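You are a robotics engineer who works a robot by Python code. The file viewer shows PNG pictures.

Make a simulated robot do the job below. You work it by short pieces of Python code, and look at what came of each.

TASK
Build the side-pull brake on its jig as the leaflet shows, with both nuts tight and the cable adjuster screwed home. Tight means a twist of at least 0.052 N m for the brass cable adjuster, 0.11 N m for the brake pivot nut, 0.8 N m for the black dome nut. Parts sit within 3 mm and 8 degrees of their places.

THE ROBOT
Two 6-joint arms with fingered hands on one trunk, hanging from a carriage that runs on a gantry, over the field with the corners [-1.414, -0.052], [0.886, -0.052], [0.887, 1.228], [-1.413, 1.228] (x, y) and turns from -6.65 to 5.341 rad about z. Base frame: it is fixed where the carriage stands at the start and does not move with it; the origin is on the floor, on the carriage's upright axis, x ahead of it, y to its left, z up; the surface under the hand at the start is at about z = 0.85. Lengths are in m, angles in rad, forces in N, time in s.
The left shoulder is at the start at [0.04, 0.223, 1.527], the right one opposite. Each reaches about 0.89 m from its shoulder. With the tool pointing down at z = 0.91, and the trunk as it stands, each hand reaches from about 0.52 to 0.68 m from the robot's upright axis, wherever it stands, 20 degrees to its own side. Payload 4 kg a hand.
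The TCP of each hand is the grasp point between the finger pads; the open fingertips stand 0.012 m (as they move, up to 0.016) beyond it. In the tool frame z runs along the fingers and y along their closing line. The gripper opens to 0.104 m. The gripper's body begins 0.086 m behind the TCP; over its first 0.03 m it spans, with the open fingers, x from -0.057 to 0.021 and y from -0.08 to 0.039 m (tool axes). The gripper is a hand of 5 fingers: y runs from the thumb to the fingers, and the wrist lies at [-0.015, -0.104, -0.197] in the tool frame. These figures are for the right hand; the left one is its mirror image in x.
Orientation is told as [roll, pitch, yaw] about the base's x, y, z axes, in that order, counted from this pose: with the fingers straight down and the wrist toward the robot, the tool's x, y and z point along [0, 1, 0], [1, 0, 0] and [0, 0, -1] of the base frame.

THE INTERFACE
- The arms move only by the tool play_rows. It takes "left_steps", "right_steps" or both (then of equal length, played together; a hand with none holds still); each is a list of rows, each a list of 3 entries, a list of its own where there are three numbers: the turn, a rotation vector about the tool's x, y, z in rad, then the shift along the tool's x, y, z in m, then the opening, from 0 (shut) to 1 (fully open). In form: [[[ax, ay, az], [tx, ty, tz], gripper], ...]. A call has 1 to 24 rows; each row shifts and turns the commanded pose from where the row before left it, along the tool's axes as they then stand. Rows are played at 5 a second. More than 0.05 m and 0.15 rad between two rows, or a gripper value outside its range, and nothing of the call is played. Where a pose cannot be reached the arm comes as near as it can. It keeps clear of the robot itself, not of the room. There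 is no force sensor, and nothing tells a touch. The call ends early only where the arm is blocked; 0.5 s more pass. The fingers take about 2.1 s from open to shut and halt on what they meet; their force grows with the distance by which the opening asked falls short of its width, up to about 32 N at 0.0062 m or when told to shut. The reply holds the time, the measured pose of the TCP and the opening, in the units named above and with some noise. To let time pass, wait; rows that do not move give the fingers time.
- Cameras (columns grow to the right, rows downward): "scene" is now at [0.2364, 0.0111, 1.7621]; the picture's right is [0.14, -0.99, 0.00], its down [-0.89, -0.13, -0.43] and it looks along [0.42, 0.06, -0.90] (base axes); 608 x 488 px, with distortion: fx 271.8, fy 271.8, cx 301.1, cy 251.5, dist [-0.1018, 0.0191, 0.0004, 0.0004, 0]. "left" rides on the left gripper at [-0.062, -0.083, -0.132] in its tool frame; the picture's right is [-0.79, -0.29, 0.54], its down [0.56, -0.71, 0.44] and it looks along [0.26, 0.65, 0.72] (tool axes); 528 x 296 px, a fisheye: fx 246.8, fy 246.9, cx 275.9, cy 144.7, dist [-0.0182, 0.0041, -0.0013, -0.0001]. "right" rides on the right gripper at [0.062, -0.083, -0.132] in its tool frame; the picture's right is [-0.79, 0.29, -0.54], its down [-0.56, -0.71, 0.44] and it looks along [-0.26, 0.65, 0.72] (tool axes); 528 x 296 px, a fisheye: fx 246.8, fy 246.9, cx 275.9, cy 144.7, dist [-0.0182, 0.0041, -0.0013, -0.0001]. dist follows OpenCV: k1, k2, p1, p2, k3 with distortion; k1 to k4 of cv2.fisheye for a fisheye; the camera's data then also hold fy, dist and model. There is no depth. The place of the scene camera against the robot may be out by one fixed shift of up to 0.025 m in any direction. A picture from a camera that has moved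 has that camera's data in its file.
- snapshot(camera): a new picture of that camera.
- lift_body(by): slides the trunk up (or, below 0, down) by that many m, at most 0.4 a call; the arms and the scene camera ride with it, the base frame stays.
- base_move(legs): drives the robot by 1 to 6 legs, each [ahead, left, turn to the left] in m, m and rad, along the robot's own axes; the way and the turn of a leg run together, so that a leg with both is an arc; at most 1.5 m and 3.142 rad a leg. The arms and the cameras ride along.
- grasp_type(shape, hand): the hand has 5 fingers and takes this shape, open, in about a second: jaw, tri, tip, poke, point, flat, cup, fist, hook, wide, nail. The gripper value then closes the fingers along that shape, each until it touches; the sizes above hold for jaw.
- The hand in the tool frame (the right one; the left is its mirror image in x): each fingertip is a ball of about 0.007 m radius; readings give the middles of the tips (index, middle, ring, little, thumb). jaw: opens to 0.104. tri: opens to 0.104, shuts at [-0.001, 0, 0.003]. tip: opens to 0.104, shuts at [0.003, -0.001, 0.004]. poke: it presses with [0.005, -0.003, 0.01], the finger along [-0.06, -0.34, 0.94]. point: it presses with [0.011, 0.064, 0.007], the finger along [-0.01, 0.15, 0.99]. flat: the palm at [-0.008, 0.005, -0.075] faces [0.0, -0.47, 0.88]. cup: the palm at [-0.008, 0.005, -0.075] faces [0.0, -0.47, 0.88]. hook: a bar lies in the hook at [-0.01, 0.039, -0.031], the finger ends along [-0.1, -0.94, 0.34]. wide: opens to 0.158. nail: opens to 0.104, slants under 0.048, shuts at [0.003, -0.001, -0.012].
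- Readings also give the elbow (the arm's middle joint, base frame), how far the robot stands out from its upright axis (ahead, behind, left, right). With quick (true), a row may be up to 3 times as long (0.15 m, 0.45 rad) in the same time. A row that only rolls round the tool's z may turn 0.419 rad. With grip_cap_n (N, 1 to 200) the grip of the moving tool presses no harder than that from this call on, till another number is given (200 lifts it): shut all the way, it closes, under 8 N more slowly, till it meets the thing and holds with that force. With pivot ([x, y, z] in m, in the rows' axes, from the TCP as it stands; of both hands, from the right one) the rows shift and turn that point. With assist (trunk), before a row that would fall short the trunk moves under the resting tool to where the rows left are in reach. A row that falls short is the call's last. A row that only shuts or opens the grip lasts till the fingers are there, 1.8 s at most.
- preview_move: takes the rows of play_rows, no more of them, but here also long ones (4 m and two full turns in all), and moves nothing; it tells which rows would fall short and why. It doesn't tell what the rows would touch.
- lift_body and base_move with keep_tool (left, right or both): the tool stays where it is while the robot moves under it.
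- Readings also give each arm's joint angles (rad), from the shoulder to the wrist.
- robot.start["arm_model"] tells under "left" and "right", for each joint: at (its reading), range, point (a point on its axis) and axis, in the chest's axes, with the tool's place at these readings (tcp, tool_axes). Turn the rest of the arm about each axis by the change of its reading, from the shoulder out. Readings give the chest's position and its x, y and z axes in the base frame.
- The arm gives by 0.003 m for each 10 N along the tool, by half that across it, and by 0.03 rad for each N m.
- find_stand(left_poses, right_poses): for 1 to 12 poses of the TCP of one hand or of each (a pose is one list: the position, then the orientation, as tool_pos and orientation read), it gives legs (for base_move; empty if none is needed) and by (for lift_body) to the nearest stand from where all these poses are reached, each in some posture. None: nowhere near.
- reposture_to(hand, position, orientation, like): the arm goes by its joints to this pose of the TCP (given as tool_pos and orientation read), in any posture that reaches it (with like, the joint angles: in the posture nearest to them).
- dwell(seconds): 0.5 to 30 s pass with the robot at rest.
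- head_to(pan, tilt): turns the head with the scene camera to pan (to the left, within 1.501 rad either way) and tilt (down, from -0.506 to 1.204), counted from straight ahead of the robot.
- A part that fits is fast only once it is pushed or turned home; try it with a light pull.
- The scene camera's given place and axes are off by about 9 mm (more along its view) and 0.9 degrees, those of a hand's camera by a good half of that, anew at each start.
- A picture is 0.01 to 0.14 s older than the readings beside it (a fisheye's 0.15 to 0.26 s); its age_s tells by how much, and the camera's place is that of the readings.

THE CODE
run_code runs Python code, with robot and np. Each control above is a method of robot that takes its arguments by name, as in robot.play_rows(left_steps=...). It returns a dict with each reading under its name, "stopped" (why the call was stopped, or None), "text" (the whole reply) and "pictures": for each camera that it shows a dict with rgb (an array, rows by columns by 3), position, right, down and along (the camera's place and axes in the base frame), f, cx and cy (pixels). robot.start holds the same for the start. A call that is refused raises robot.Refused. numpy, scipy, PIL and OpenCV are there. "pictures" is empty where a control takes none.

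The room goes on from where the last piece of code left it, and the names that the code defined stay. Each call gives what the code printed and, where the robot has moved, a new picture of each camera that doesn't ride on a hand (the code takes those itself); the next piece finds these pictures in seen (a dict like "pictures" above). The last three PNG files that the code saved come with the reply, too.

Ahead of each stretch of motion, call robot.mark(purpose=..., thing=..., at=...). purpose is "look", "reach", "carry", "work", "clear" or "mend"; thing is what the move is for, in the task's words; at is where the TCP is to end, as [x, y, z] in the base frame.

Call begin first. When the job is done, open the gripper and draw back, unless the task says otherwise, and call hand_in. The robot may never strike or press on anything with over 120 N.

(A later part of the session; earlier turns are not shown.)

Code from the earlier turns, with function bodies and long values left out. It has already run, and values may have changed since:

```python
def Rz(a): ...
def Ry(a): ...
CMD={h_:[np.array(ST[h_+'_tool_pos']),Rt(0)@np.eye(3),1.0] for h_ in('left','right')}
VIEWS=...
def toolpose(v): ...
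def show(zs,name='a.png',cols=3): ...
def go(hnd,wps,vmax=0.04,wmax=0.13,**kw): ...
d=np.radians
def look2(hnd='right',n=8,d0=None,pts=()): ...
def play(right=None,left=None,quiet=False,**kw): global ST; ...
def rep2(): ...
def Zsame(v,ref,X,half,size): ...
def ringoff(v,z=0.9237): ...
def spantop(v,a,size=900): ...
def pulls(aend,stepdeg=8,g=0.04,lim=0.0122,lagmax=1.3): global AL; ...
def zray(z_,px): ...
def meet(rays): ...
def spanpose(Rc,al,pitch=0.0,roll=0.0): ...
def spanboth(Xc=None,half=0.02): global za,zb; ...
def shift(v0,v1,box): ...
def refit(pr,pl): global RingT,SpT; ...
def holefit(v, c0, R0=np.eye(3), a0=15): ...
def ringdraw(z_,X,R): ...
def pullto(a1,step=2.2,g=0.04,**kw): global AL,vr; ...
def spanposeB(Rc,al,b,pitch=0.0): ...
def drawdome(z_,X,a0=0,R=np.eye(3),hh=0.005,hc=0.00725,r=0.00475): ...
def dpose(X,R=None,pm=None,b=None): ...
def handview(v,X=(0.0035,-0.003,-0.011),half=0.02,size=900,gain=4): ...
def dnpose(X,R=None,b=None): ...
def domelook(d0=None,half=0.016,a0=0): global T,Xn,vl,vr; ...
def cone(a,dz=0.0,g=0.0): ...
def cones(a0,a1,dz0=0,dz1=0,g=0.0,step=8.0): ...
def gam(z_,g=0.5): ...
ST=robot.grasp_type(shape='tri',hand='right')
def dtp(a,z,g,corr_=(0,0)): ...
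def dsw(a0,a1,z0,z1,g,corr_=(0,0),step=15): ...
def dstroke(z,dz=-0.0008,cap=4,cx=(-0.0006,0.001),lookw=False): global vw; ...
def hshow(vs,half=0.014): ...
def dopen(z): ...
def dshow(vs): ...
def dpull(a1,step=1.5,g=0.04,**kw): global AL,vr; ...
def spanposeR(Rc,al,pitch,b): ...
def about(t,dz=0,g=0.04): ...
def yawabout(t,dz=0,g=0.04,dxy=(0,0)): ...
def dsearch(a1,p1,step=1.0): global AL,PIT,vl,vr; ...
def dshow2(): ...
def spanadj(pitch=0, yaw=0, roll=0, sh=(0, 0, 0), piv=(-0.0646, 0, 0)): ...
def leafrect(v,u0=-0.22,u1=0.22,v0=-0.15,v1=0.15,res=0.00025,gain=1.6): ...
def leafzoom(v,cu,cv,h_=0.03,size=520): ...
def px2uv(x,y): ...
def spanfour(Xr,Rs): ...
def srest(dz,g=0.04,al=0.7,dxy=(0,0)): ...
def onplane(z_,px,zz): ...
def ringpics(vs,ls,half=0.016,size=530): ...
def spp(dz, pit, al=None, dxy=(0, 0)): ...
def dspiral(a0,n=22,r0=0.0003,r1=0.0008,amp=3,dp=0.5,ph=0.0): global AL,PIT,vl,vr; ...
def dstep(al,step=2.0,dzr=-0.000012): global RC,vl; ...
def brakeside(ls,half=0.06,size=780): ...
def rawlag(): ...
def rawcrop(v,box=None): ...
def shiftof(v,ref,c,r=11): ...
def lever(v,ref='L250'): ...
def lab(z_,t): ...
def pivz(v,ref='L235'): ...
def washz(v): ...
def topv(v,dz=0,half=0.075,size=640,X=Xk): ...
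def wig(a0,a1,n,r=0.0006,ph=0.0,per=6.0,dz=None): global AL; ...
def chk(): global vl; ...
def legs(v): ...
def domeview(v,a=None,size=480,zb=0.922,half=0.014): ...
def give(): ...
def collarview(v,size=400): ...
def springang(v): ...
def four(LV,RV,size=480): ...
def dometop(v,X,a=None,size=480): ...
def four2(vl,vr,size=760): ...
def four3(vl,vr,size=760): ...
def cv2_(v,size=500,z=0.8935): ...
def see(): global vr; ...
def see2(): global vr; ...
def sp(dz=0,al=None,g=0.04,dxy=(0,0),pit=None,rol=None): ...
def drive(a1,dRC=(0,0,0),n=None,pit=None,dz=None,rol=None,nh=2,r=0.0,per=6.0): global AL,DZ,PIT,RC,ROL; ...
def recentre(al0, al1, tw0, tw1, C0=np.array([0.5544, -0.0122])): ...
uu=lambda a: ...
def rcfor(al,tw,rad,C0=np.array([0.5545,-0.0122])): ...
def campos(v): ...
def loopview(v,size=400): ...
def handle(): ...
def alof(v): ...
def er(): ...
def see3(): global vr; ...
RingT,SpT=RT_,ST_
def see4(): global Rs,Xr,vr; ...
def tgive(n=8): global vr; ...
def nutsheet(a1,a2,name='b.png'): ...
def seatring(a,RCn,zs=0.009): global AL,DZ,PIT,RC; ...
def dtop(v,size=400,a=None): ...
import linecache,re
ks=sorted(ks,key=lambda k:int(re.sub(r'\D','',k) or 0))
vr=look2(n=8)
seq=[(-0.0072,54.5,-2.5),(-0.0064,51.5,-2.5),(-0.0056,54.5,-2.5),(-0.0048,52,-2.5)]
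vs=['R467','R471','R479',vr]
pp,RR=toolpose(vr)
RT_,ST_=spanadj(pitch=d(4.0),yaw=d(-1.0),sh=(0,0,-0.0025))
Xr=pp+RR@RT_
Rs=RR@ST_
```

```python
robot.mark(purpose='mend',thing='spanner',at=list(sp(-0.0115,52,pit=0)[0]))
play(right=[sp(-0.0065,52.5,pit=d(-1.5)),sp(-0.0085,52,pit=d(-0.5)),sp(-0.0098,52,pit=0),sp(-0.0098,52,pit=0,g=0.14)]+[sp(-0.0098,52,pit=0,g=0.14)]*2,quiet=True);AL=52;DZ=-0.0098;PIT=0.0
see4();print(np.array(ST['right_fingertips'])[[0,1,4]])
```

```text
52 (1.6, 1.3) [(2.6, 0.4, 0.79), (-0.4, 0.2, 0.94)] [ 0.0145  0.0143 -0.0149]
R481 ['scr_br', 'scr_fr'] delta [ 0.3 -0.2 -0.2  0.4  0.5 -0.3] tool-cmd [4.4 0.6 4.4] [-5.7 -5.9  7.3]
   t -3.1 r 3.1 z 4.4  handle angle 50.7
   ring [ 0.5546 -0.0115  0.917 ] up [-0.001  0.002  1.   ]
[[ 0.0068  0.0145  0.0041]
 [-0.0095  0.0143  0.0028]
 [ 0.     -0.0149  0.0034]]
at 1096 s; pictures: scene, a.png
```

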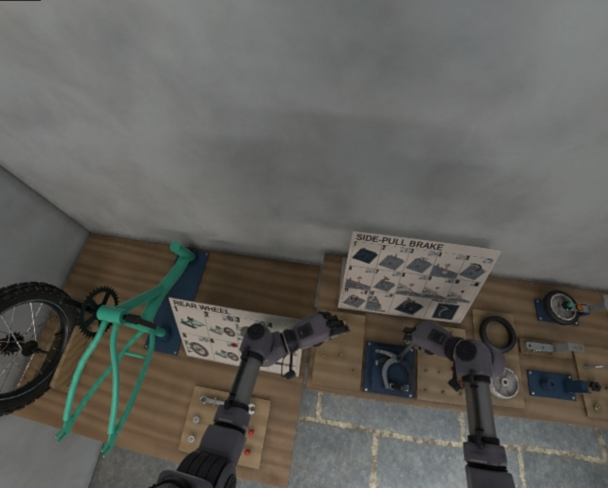

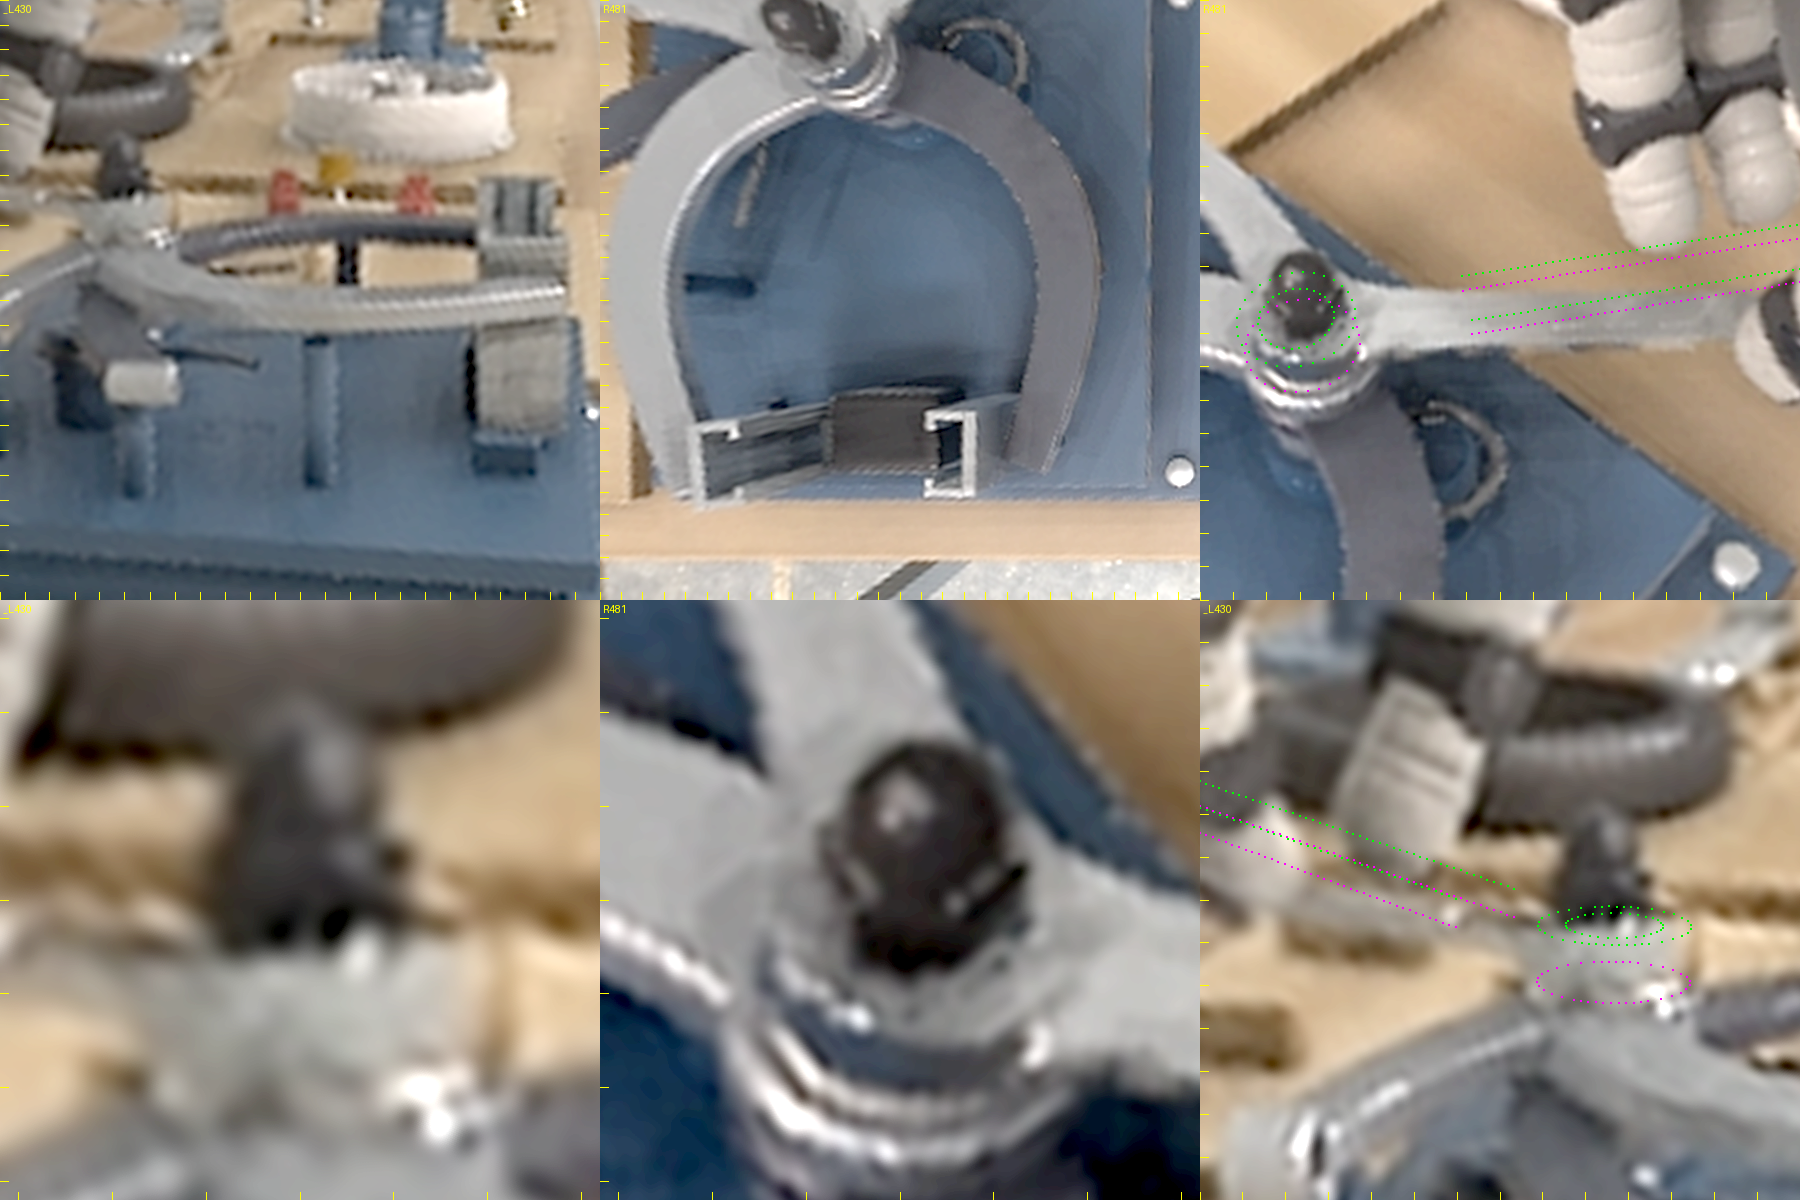

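```python
Xr=np.array([0.5543,-0.0120,0.9168]);Rs=Rz(d(51))@Ry(d(-9.5));spanfour(Xr,Rs)
pp,RR=toolpose(vr);print('shank at grip in tool',RR.T@(Xr+Rs@[-0.066,0,0]-pp))
```

```text
shank at grip in tool [ 0.0008 -0.0019  0.0161]
at 1096 s; pictures: a.png
```

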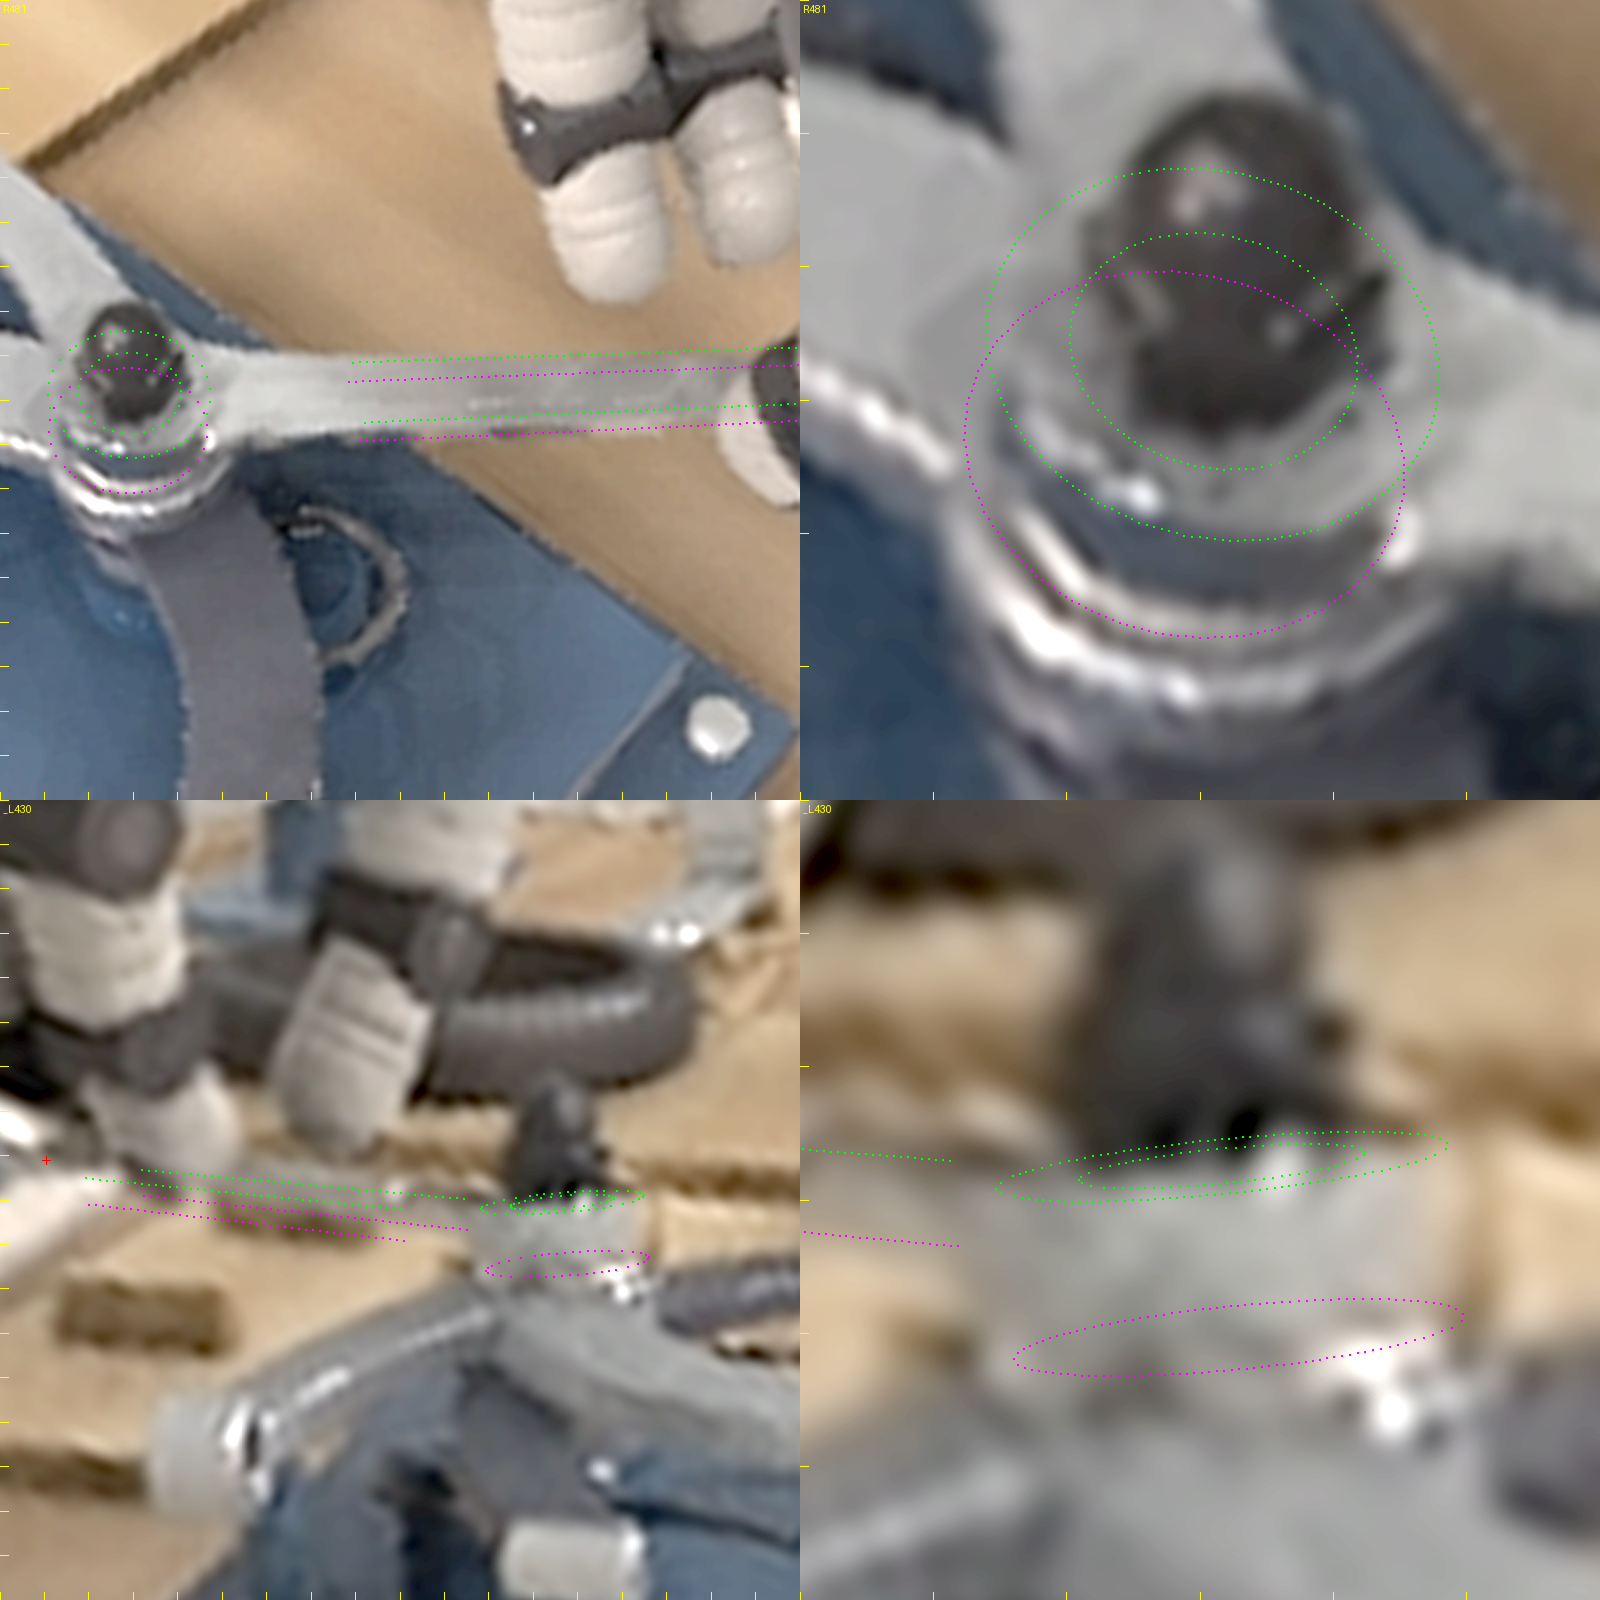

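```python
RingT_old,SpT_old=RingT.copy(),SpT.copy()
_,ST_=spanadj(pitch=d(2.45));print(ST_)
SpT=ST_;RingT=np.array([0.0,0.0002,0.004])+0.0657*SpT[:,0];print(RingT)
RC=np.array([0.5537,-0.0122,0.9209]);AL=51.0;PIT=d(-8.8);DZ=-0.0201;ROL=0.0
tg=sp(DZ,AL,g=0.14);print(tg[0],CMD['right'][0])
go('right',[(tg[0],tg[1],0.14,0.004),(None,None,None),(None,None,None)],wmax=0.05,quiet=True)
chk();vr=look2(n=8);pp,RR=toolpose(vr)
Xr=np.array([0.5543,-0.0120,0.9168]);Rs=Rz(d(50.5))@Ry(d(-8.8));spanfour(Xr,Rs);print('shank at grip in tool',RR.T@(Xr+Rs@[-0.066,0,0]-pp),'ring',RR.T@(Xr-pp))
```

```text
[[ 0.9894  0.145  -0.0072]
 [ 0.1452 -0.9882  0.0493]
 [ 0.0001 -0.0498 -0.9988]]
[0.065  0.0097 0.004 ]
[ 0.5084 -0.0632  0.9063] [ 0.51   -0.0636  0.9177]
51.0 (2.5, 0.6) [(2.7, 0.2, 0.83), (0.1, 0.0, 0.97)] [ 0.0145  0.0143 -0.0149]
R482 ['scr_br', 'scr_fr'] delta [-0.2  0.3  0.1 -0.5 -0.3 -0.7] tool-cmd [ 3.7 -0.2  4.7] [-1.9 -2.8  5.5]
shank at grip in tool [ 0.0007 -0.0003  0.0044] ring [0.0658 0.0102 0.0045]
at 1097 s; pictures: scene, a.png
```

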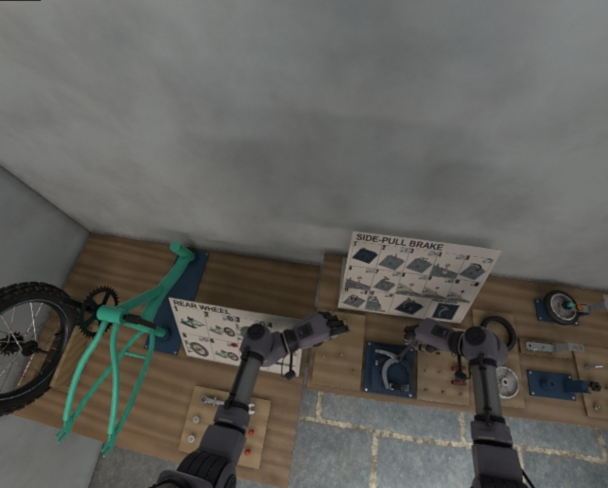

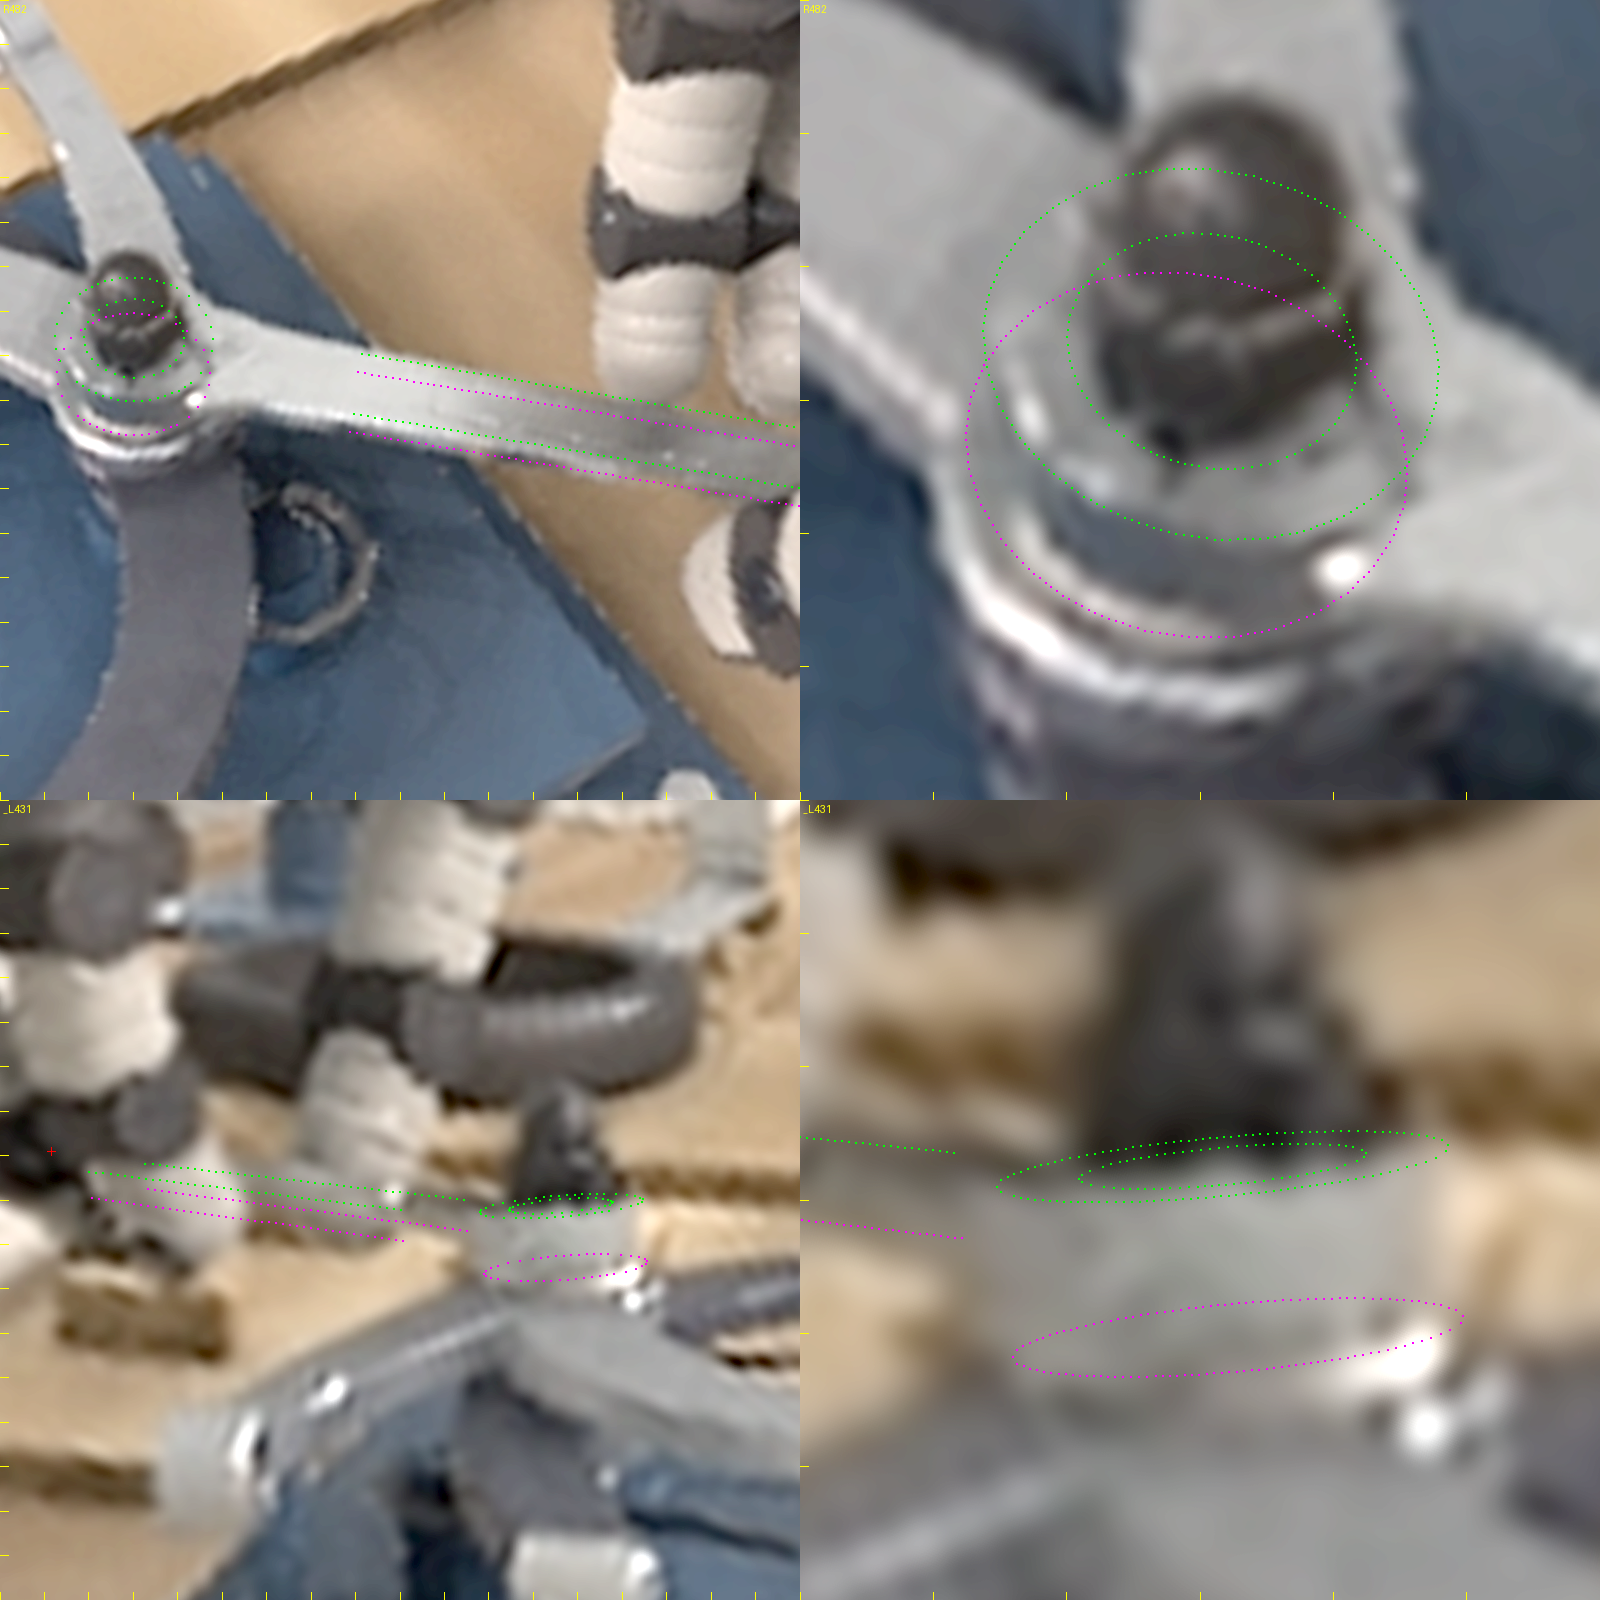

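```python
play(right=[sp(DZ,AL,g=0.04),sp(DZ,AL,g=0.04)],quiet=True,grip_cap_n=15);print(np.array(ST['right_fingertips'])[[0,1,4]])
drive(52.5,(0.0002,0,0),n=6,pit=0,dz=-0.0096);see4();print(np.array(ST['right_fingertips'])[[0,1,4]])
```

```text
[[ 0.0066  0.0114  0.0041]
 [-0.01    0.0083  0.0039]
 [ 0.0003 -0.0097  0.0025]]
52.5 (2.5, -0.8) [(0.6, 3.1, 0.85), (0.2, 1.3, 0.77)] [ 0.0088  0.006  -0.0067]
R483 ['scr_br', 'scr_fr'] delta [ 0.6 -0.2  0.1  0.7  1.1 -1.2] tool-cmd [4.  0.6 4.4] [-6.  -1.1 -0.7]
   t -2.8 r 2.9 z 4.4  handle angle 50.7
   ring [ 0.5543 -0.0119  0.9169] up [0.004 0.002 1.   ]
[[ 0.0068  0.0088  0.0037]
 [-0.0097  0.006   0.0032]
 [-0.0007 -0.0067  0.0011]]
at 1101 s; pictures: scene, a.png
```

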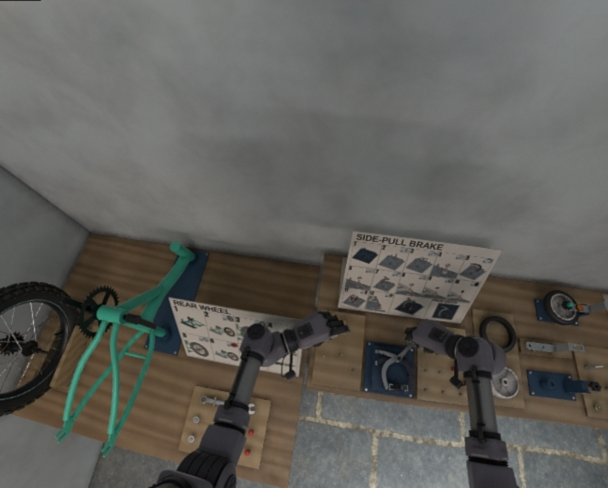

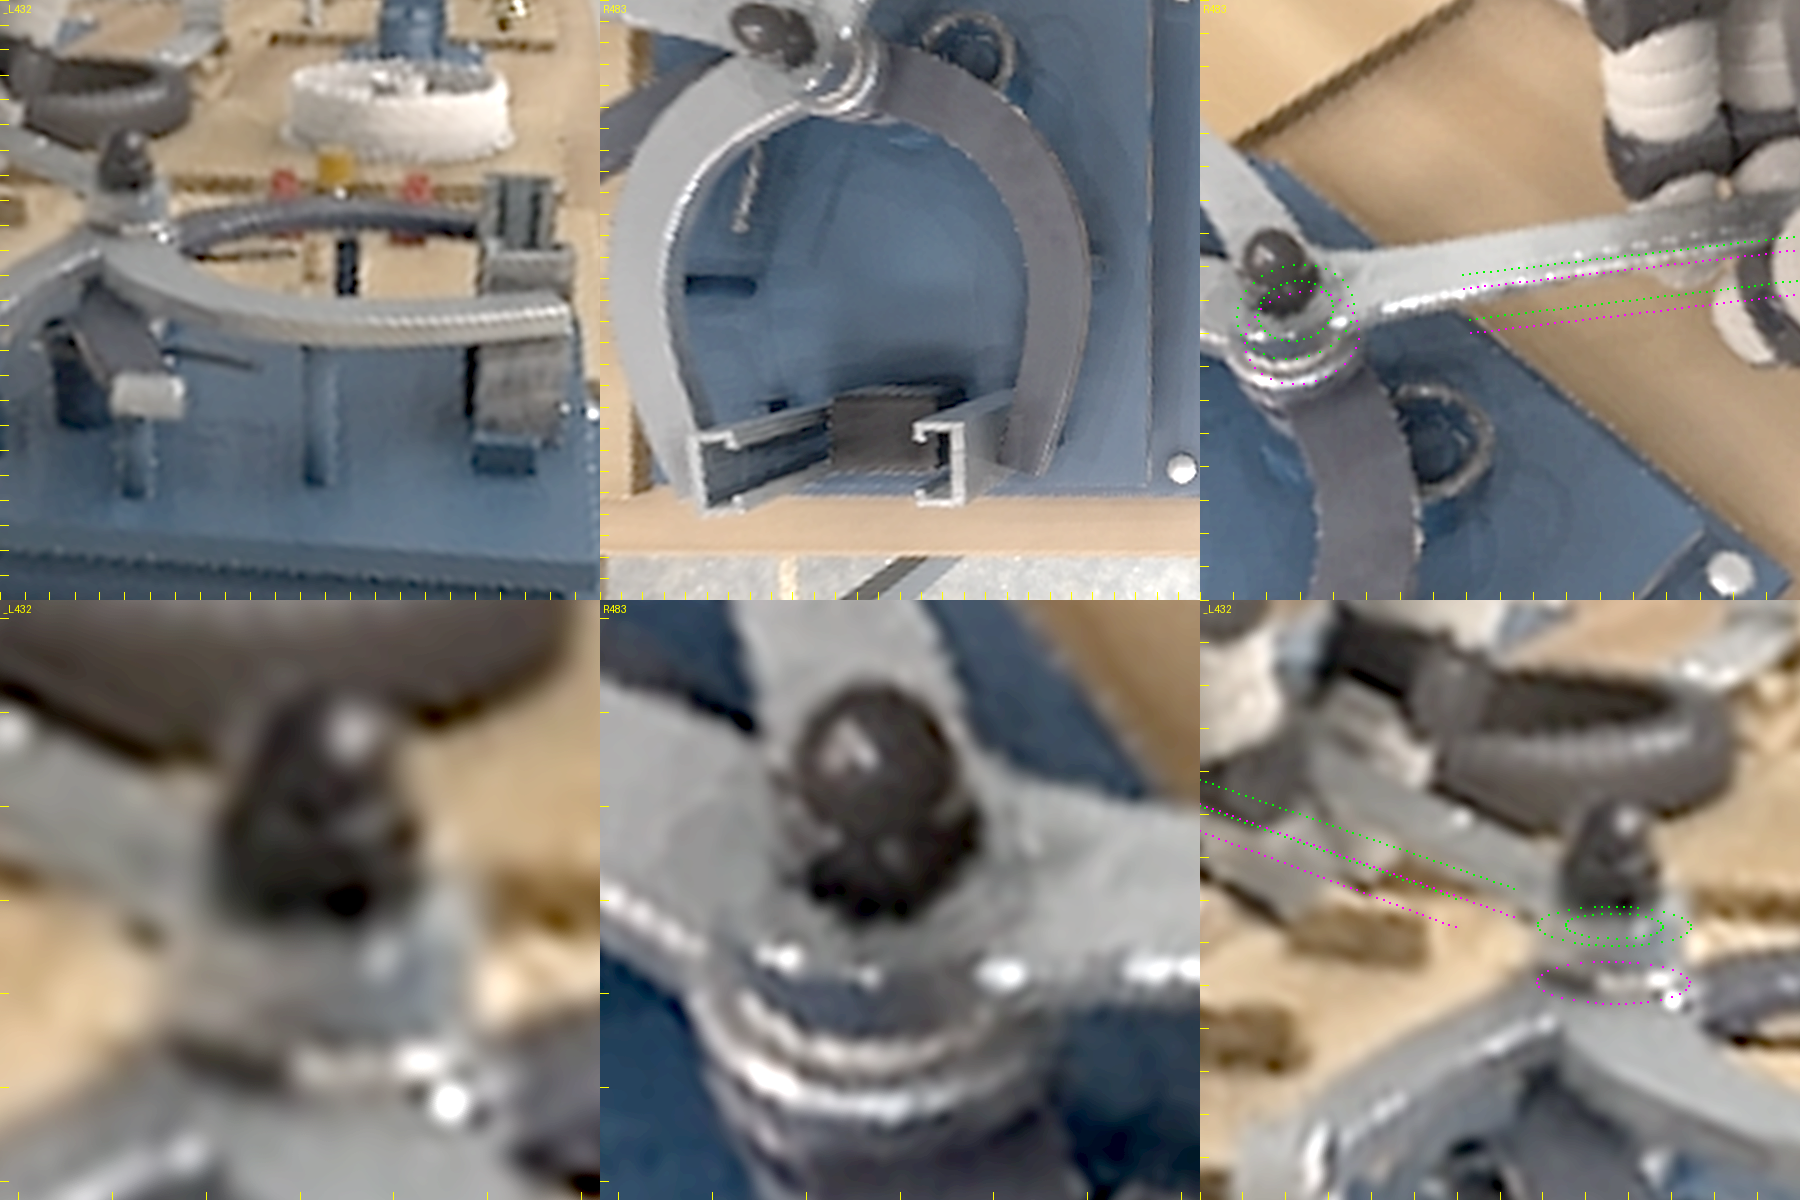

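```python
RingT=np.array([0.0,0.0002,0.0057])+0.0657*SpT[:,0]
RC=np.array([0.5538,-0.0121,0.9209]);AL=51.0;PIT=d(-8.8);DZ=-0.0201;ROL=0.0
tg=sp(DZ,AL,g=0.04);tl=sp(DZ-0.002,AL,g=0.04)
go('right',[(tl[0],tl[1],0.04,0.003),(tl[0],tl[1],0.14),(tg[0],tg[1],0.14),(None,None,None),(None,None,None)],wmax=0.035,quiet=True)
chk();vr=look2(n=8);pp,RR=toolpose(vr);print(np.array(ST['right_fingertips'])[[0,1,4]])
Xr=np.array([0.5543,-0.0120,0.9168]);Rs=Rz(d(50.5))@Ry(d(-8.8));spanfour(Xr,Rs);print('shank at grip in tool',RR.T@(Xr+Rs@[-0.066,0,0]-pp),'ring',RR.T@(Xr-pp))
```

```text
51.0 (2.4, 0.6) [(2.4, 0.4, 0.85), (-0.1, 0.1, 0.96)] [ 0.0141  0.0137 -0.0149]
R484 ['scr_br', 'scr_fr'] delta [ 0.5 -0.   0.2  0.1  1.1 -0.3] tool-cmd [ 4.4 -0.2  4.4] [-7.1 -0.9  4. ]
[[ 0.0072  0.0141  0.0036]
 [-0.0105  0.0137  0.0038]
 [-0.0003 -0.0149  0.0028]]
shank at grip in tool [ 0.0002 -0.0008  0.0057] ring [0.0654 0.0096 0.0054]
at 1103 s; pictures: scene, a.png
```

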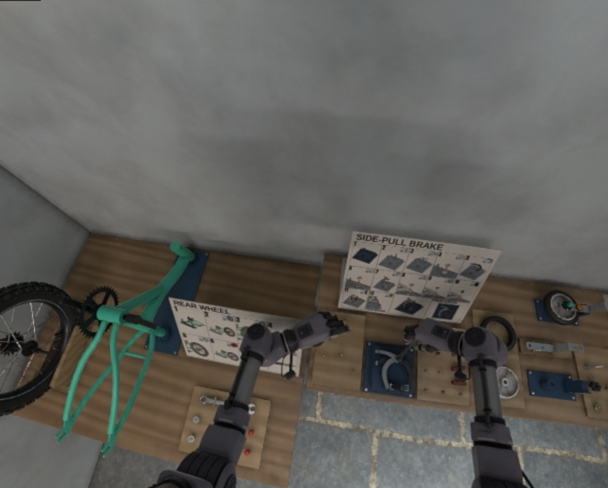

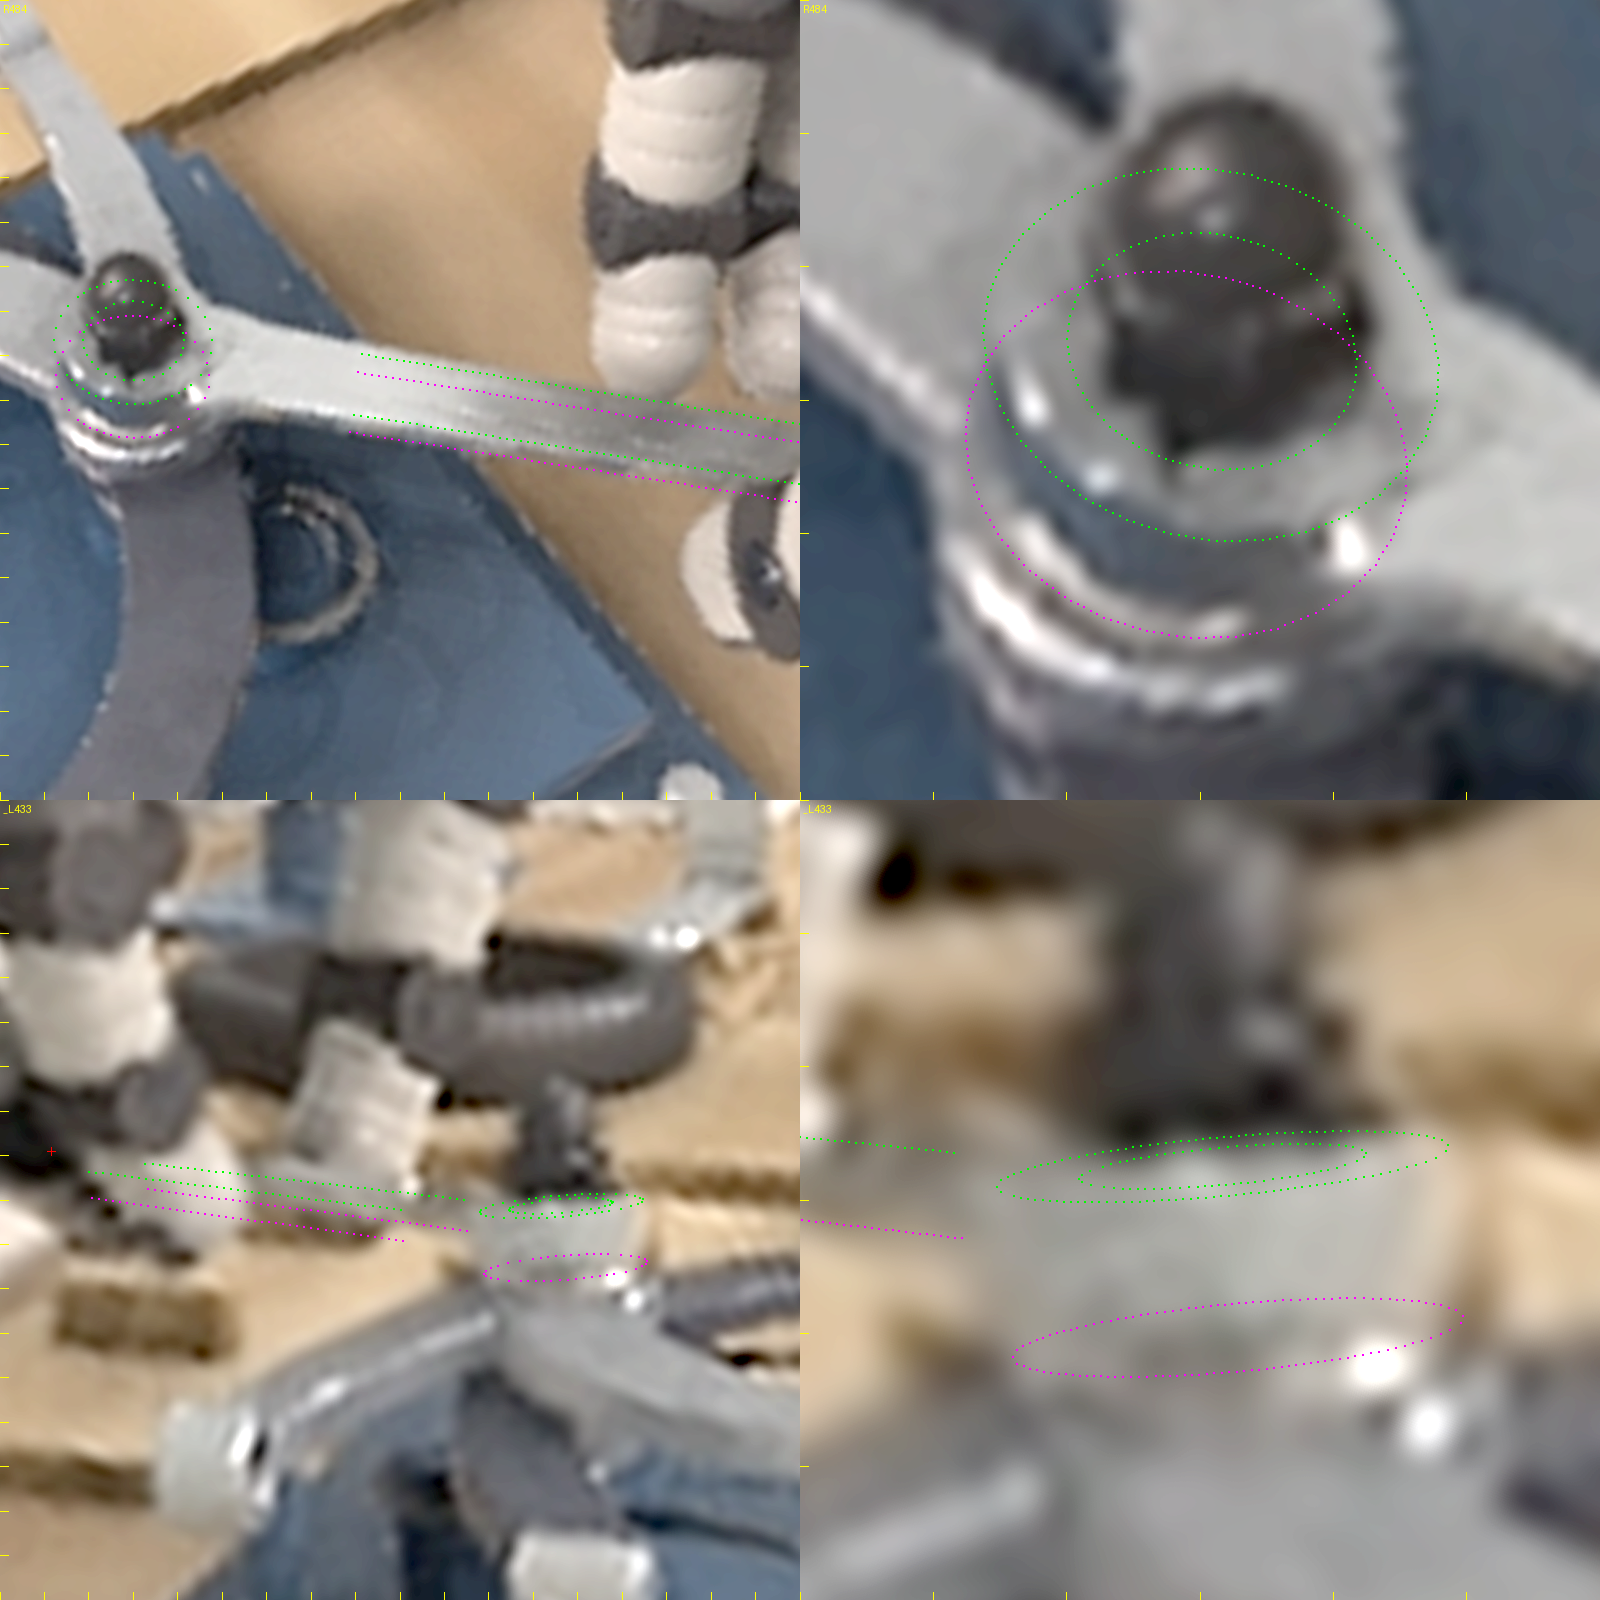

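```python
RingT=np.array([0.0,0.0002,0.0062])+0.0657*SpT[:,0]
play(right=[sp(DZ,AL,g=0.14),sp(DZ,AL,g=0.04),sp(DZ,AL,g=0.04)],quiet=True,grip_cap_n=10);print(np.array(ST['right_fingertips'])[[0,1,4]])
drive(52,(0.0001,0,0),n=4,pit=-3,dz=-0.0130);see4();print(np.array(ST['right_fingertips'])[[0,1,4]])
```

```text
[[ 0.0065  0.0113  0.0037]
 [-0.0105  0.008   0.0028]
 [ 0.0003 -0.0107  0.0035]]
52 (2.3, -0.3) [(2.1, 0.5, 0.9), (0.0, 0.0, 0.97)] [ 0.0113  0.008  -0.0107]
R485 ['scr_br', 'scr_fr'] delta [ 0.3 -0.5  0.   1.2  0.5  0.2] tool-cmd [4.2 1.4 5. ] [-5.4  0.8  1.9]
   t -2.4 r 3.7 z 5.0  handle angle 49.8
   ring [ 0.5543 -0.0109  0.9175] up [-0.026 -0.04   0.999]
[[ 0.0065  0.0113  0.0037]
 [-0.0105  0.008   0.0028]
 [ 0.0003 -0.0107  0.0035]]
at 1106 s; pictures: scene, a.png
```

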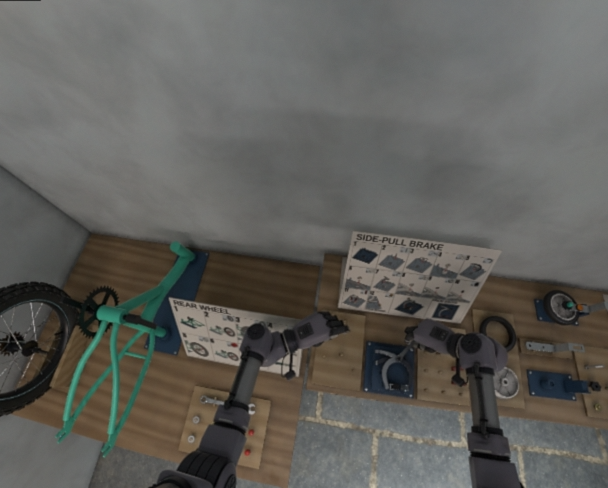

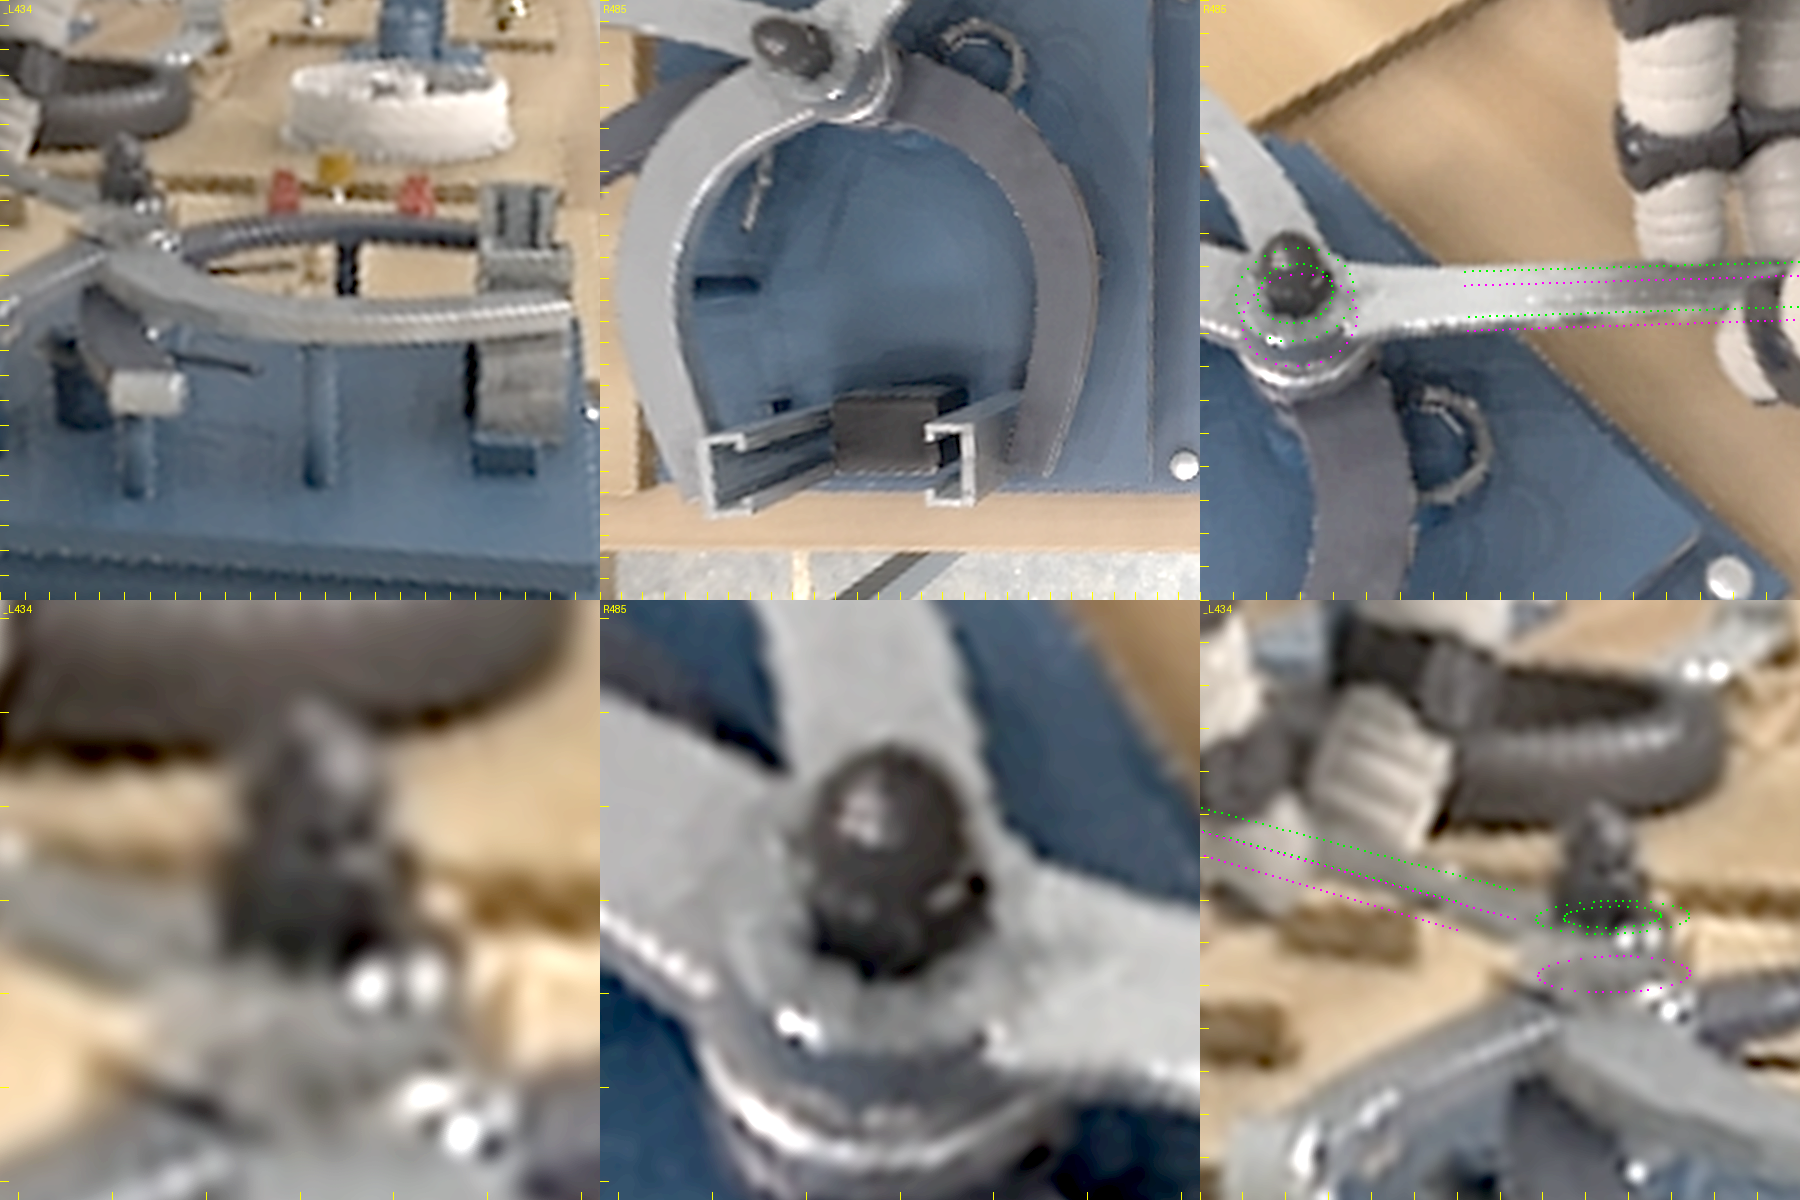

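```python
robot.mark(purpose='mend',thing='spanner',at=list(sp(0.009,52,pit=0)[0]))
RC=RC+[0.0001,-0.0003,0]
seq=[(-0.0118,53,-2),(-0.0106,54.5,-1),(-0.0098,52,-1),(-0.009,55,-1),(-0.0082,52.5,-1),(-0.0075,54.5,-1)]
play(right=[sp(z_,a,pit=d(p_)) for z_,a,p_ in seq]+[sp(-0.0072,53.5,pit=d(-1))]*2,quiet=True,grip_cap_n=13);AL=53.5;DZ=-0.0072;PIT=d(-1);see4()
```

```text
53.5 (2.5, -0.4) [(1.0, 1.1, 0.86), (0.0, 0.3, 0.95)] [ 0.0106  0.008  -0.0105]
R486 ['scr_br', 'scr_fr'] delta [-0.2  0.3  2.2 -0.5  0.2 -0.7] tool-cmd [3.7 0.4 4.3] [-3.8 -0.7  4.1]
   t -2.7 r 2.6 z 4.3  handle angle 51.8
   ring [ 0.5539 -0.0121  0.9205] up [-0.006 -0.014  1.   ]
at 1108 s; pictures: scene, a.png
```

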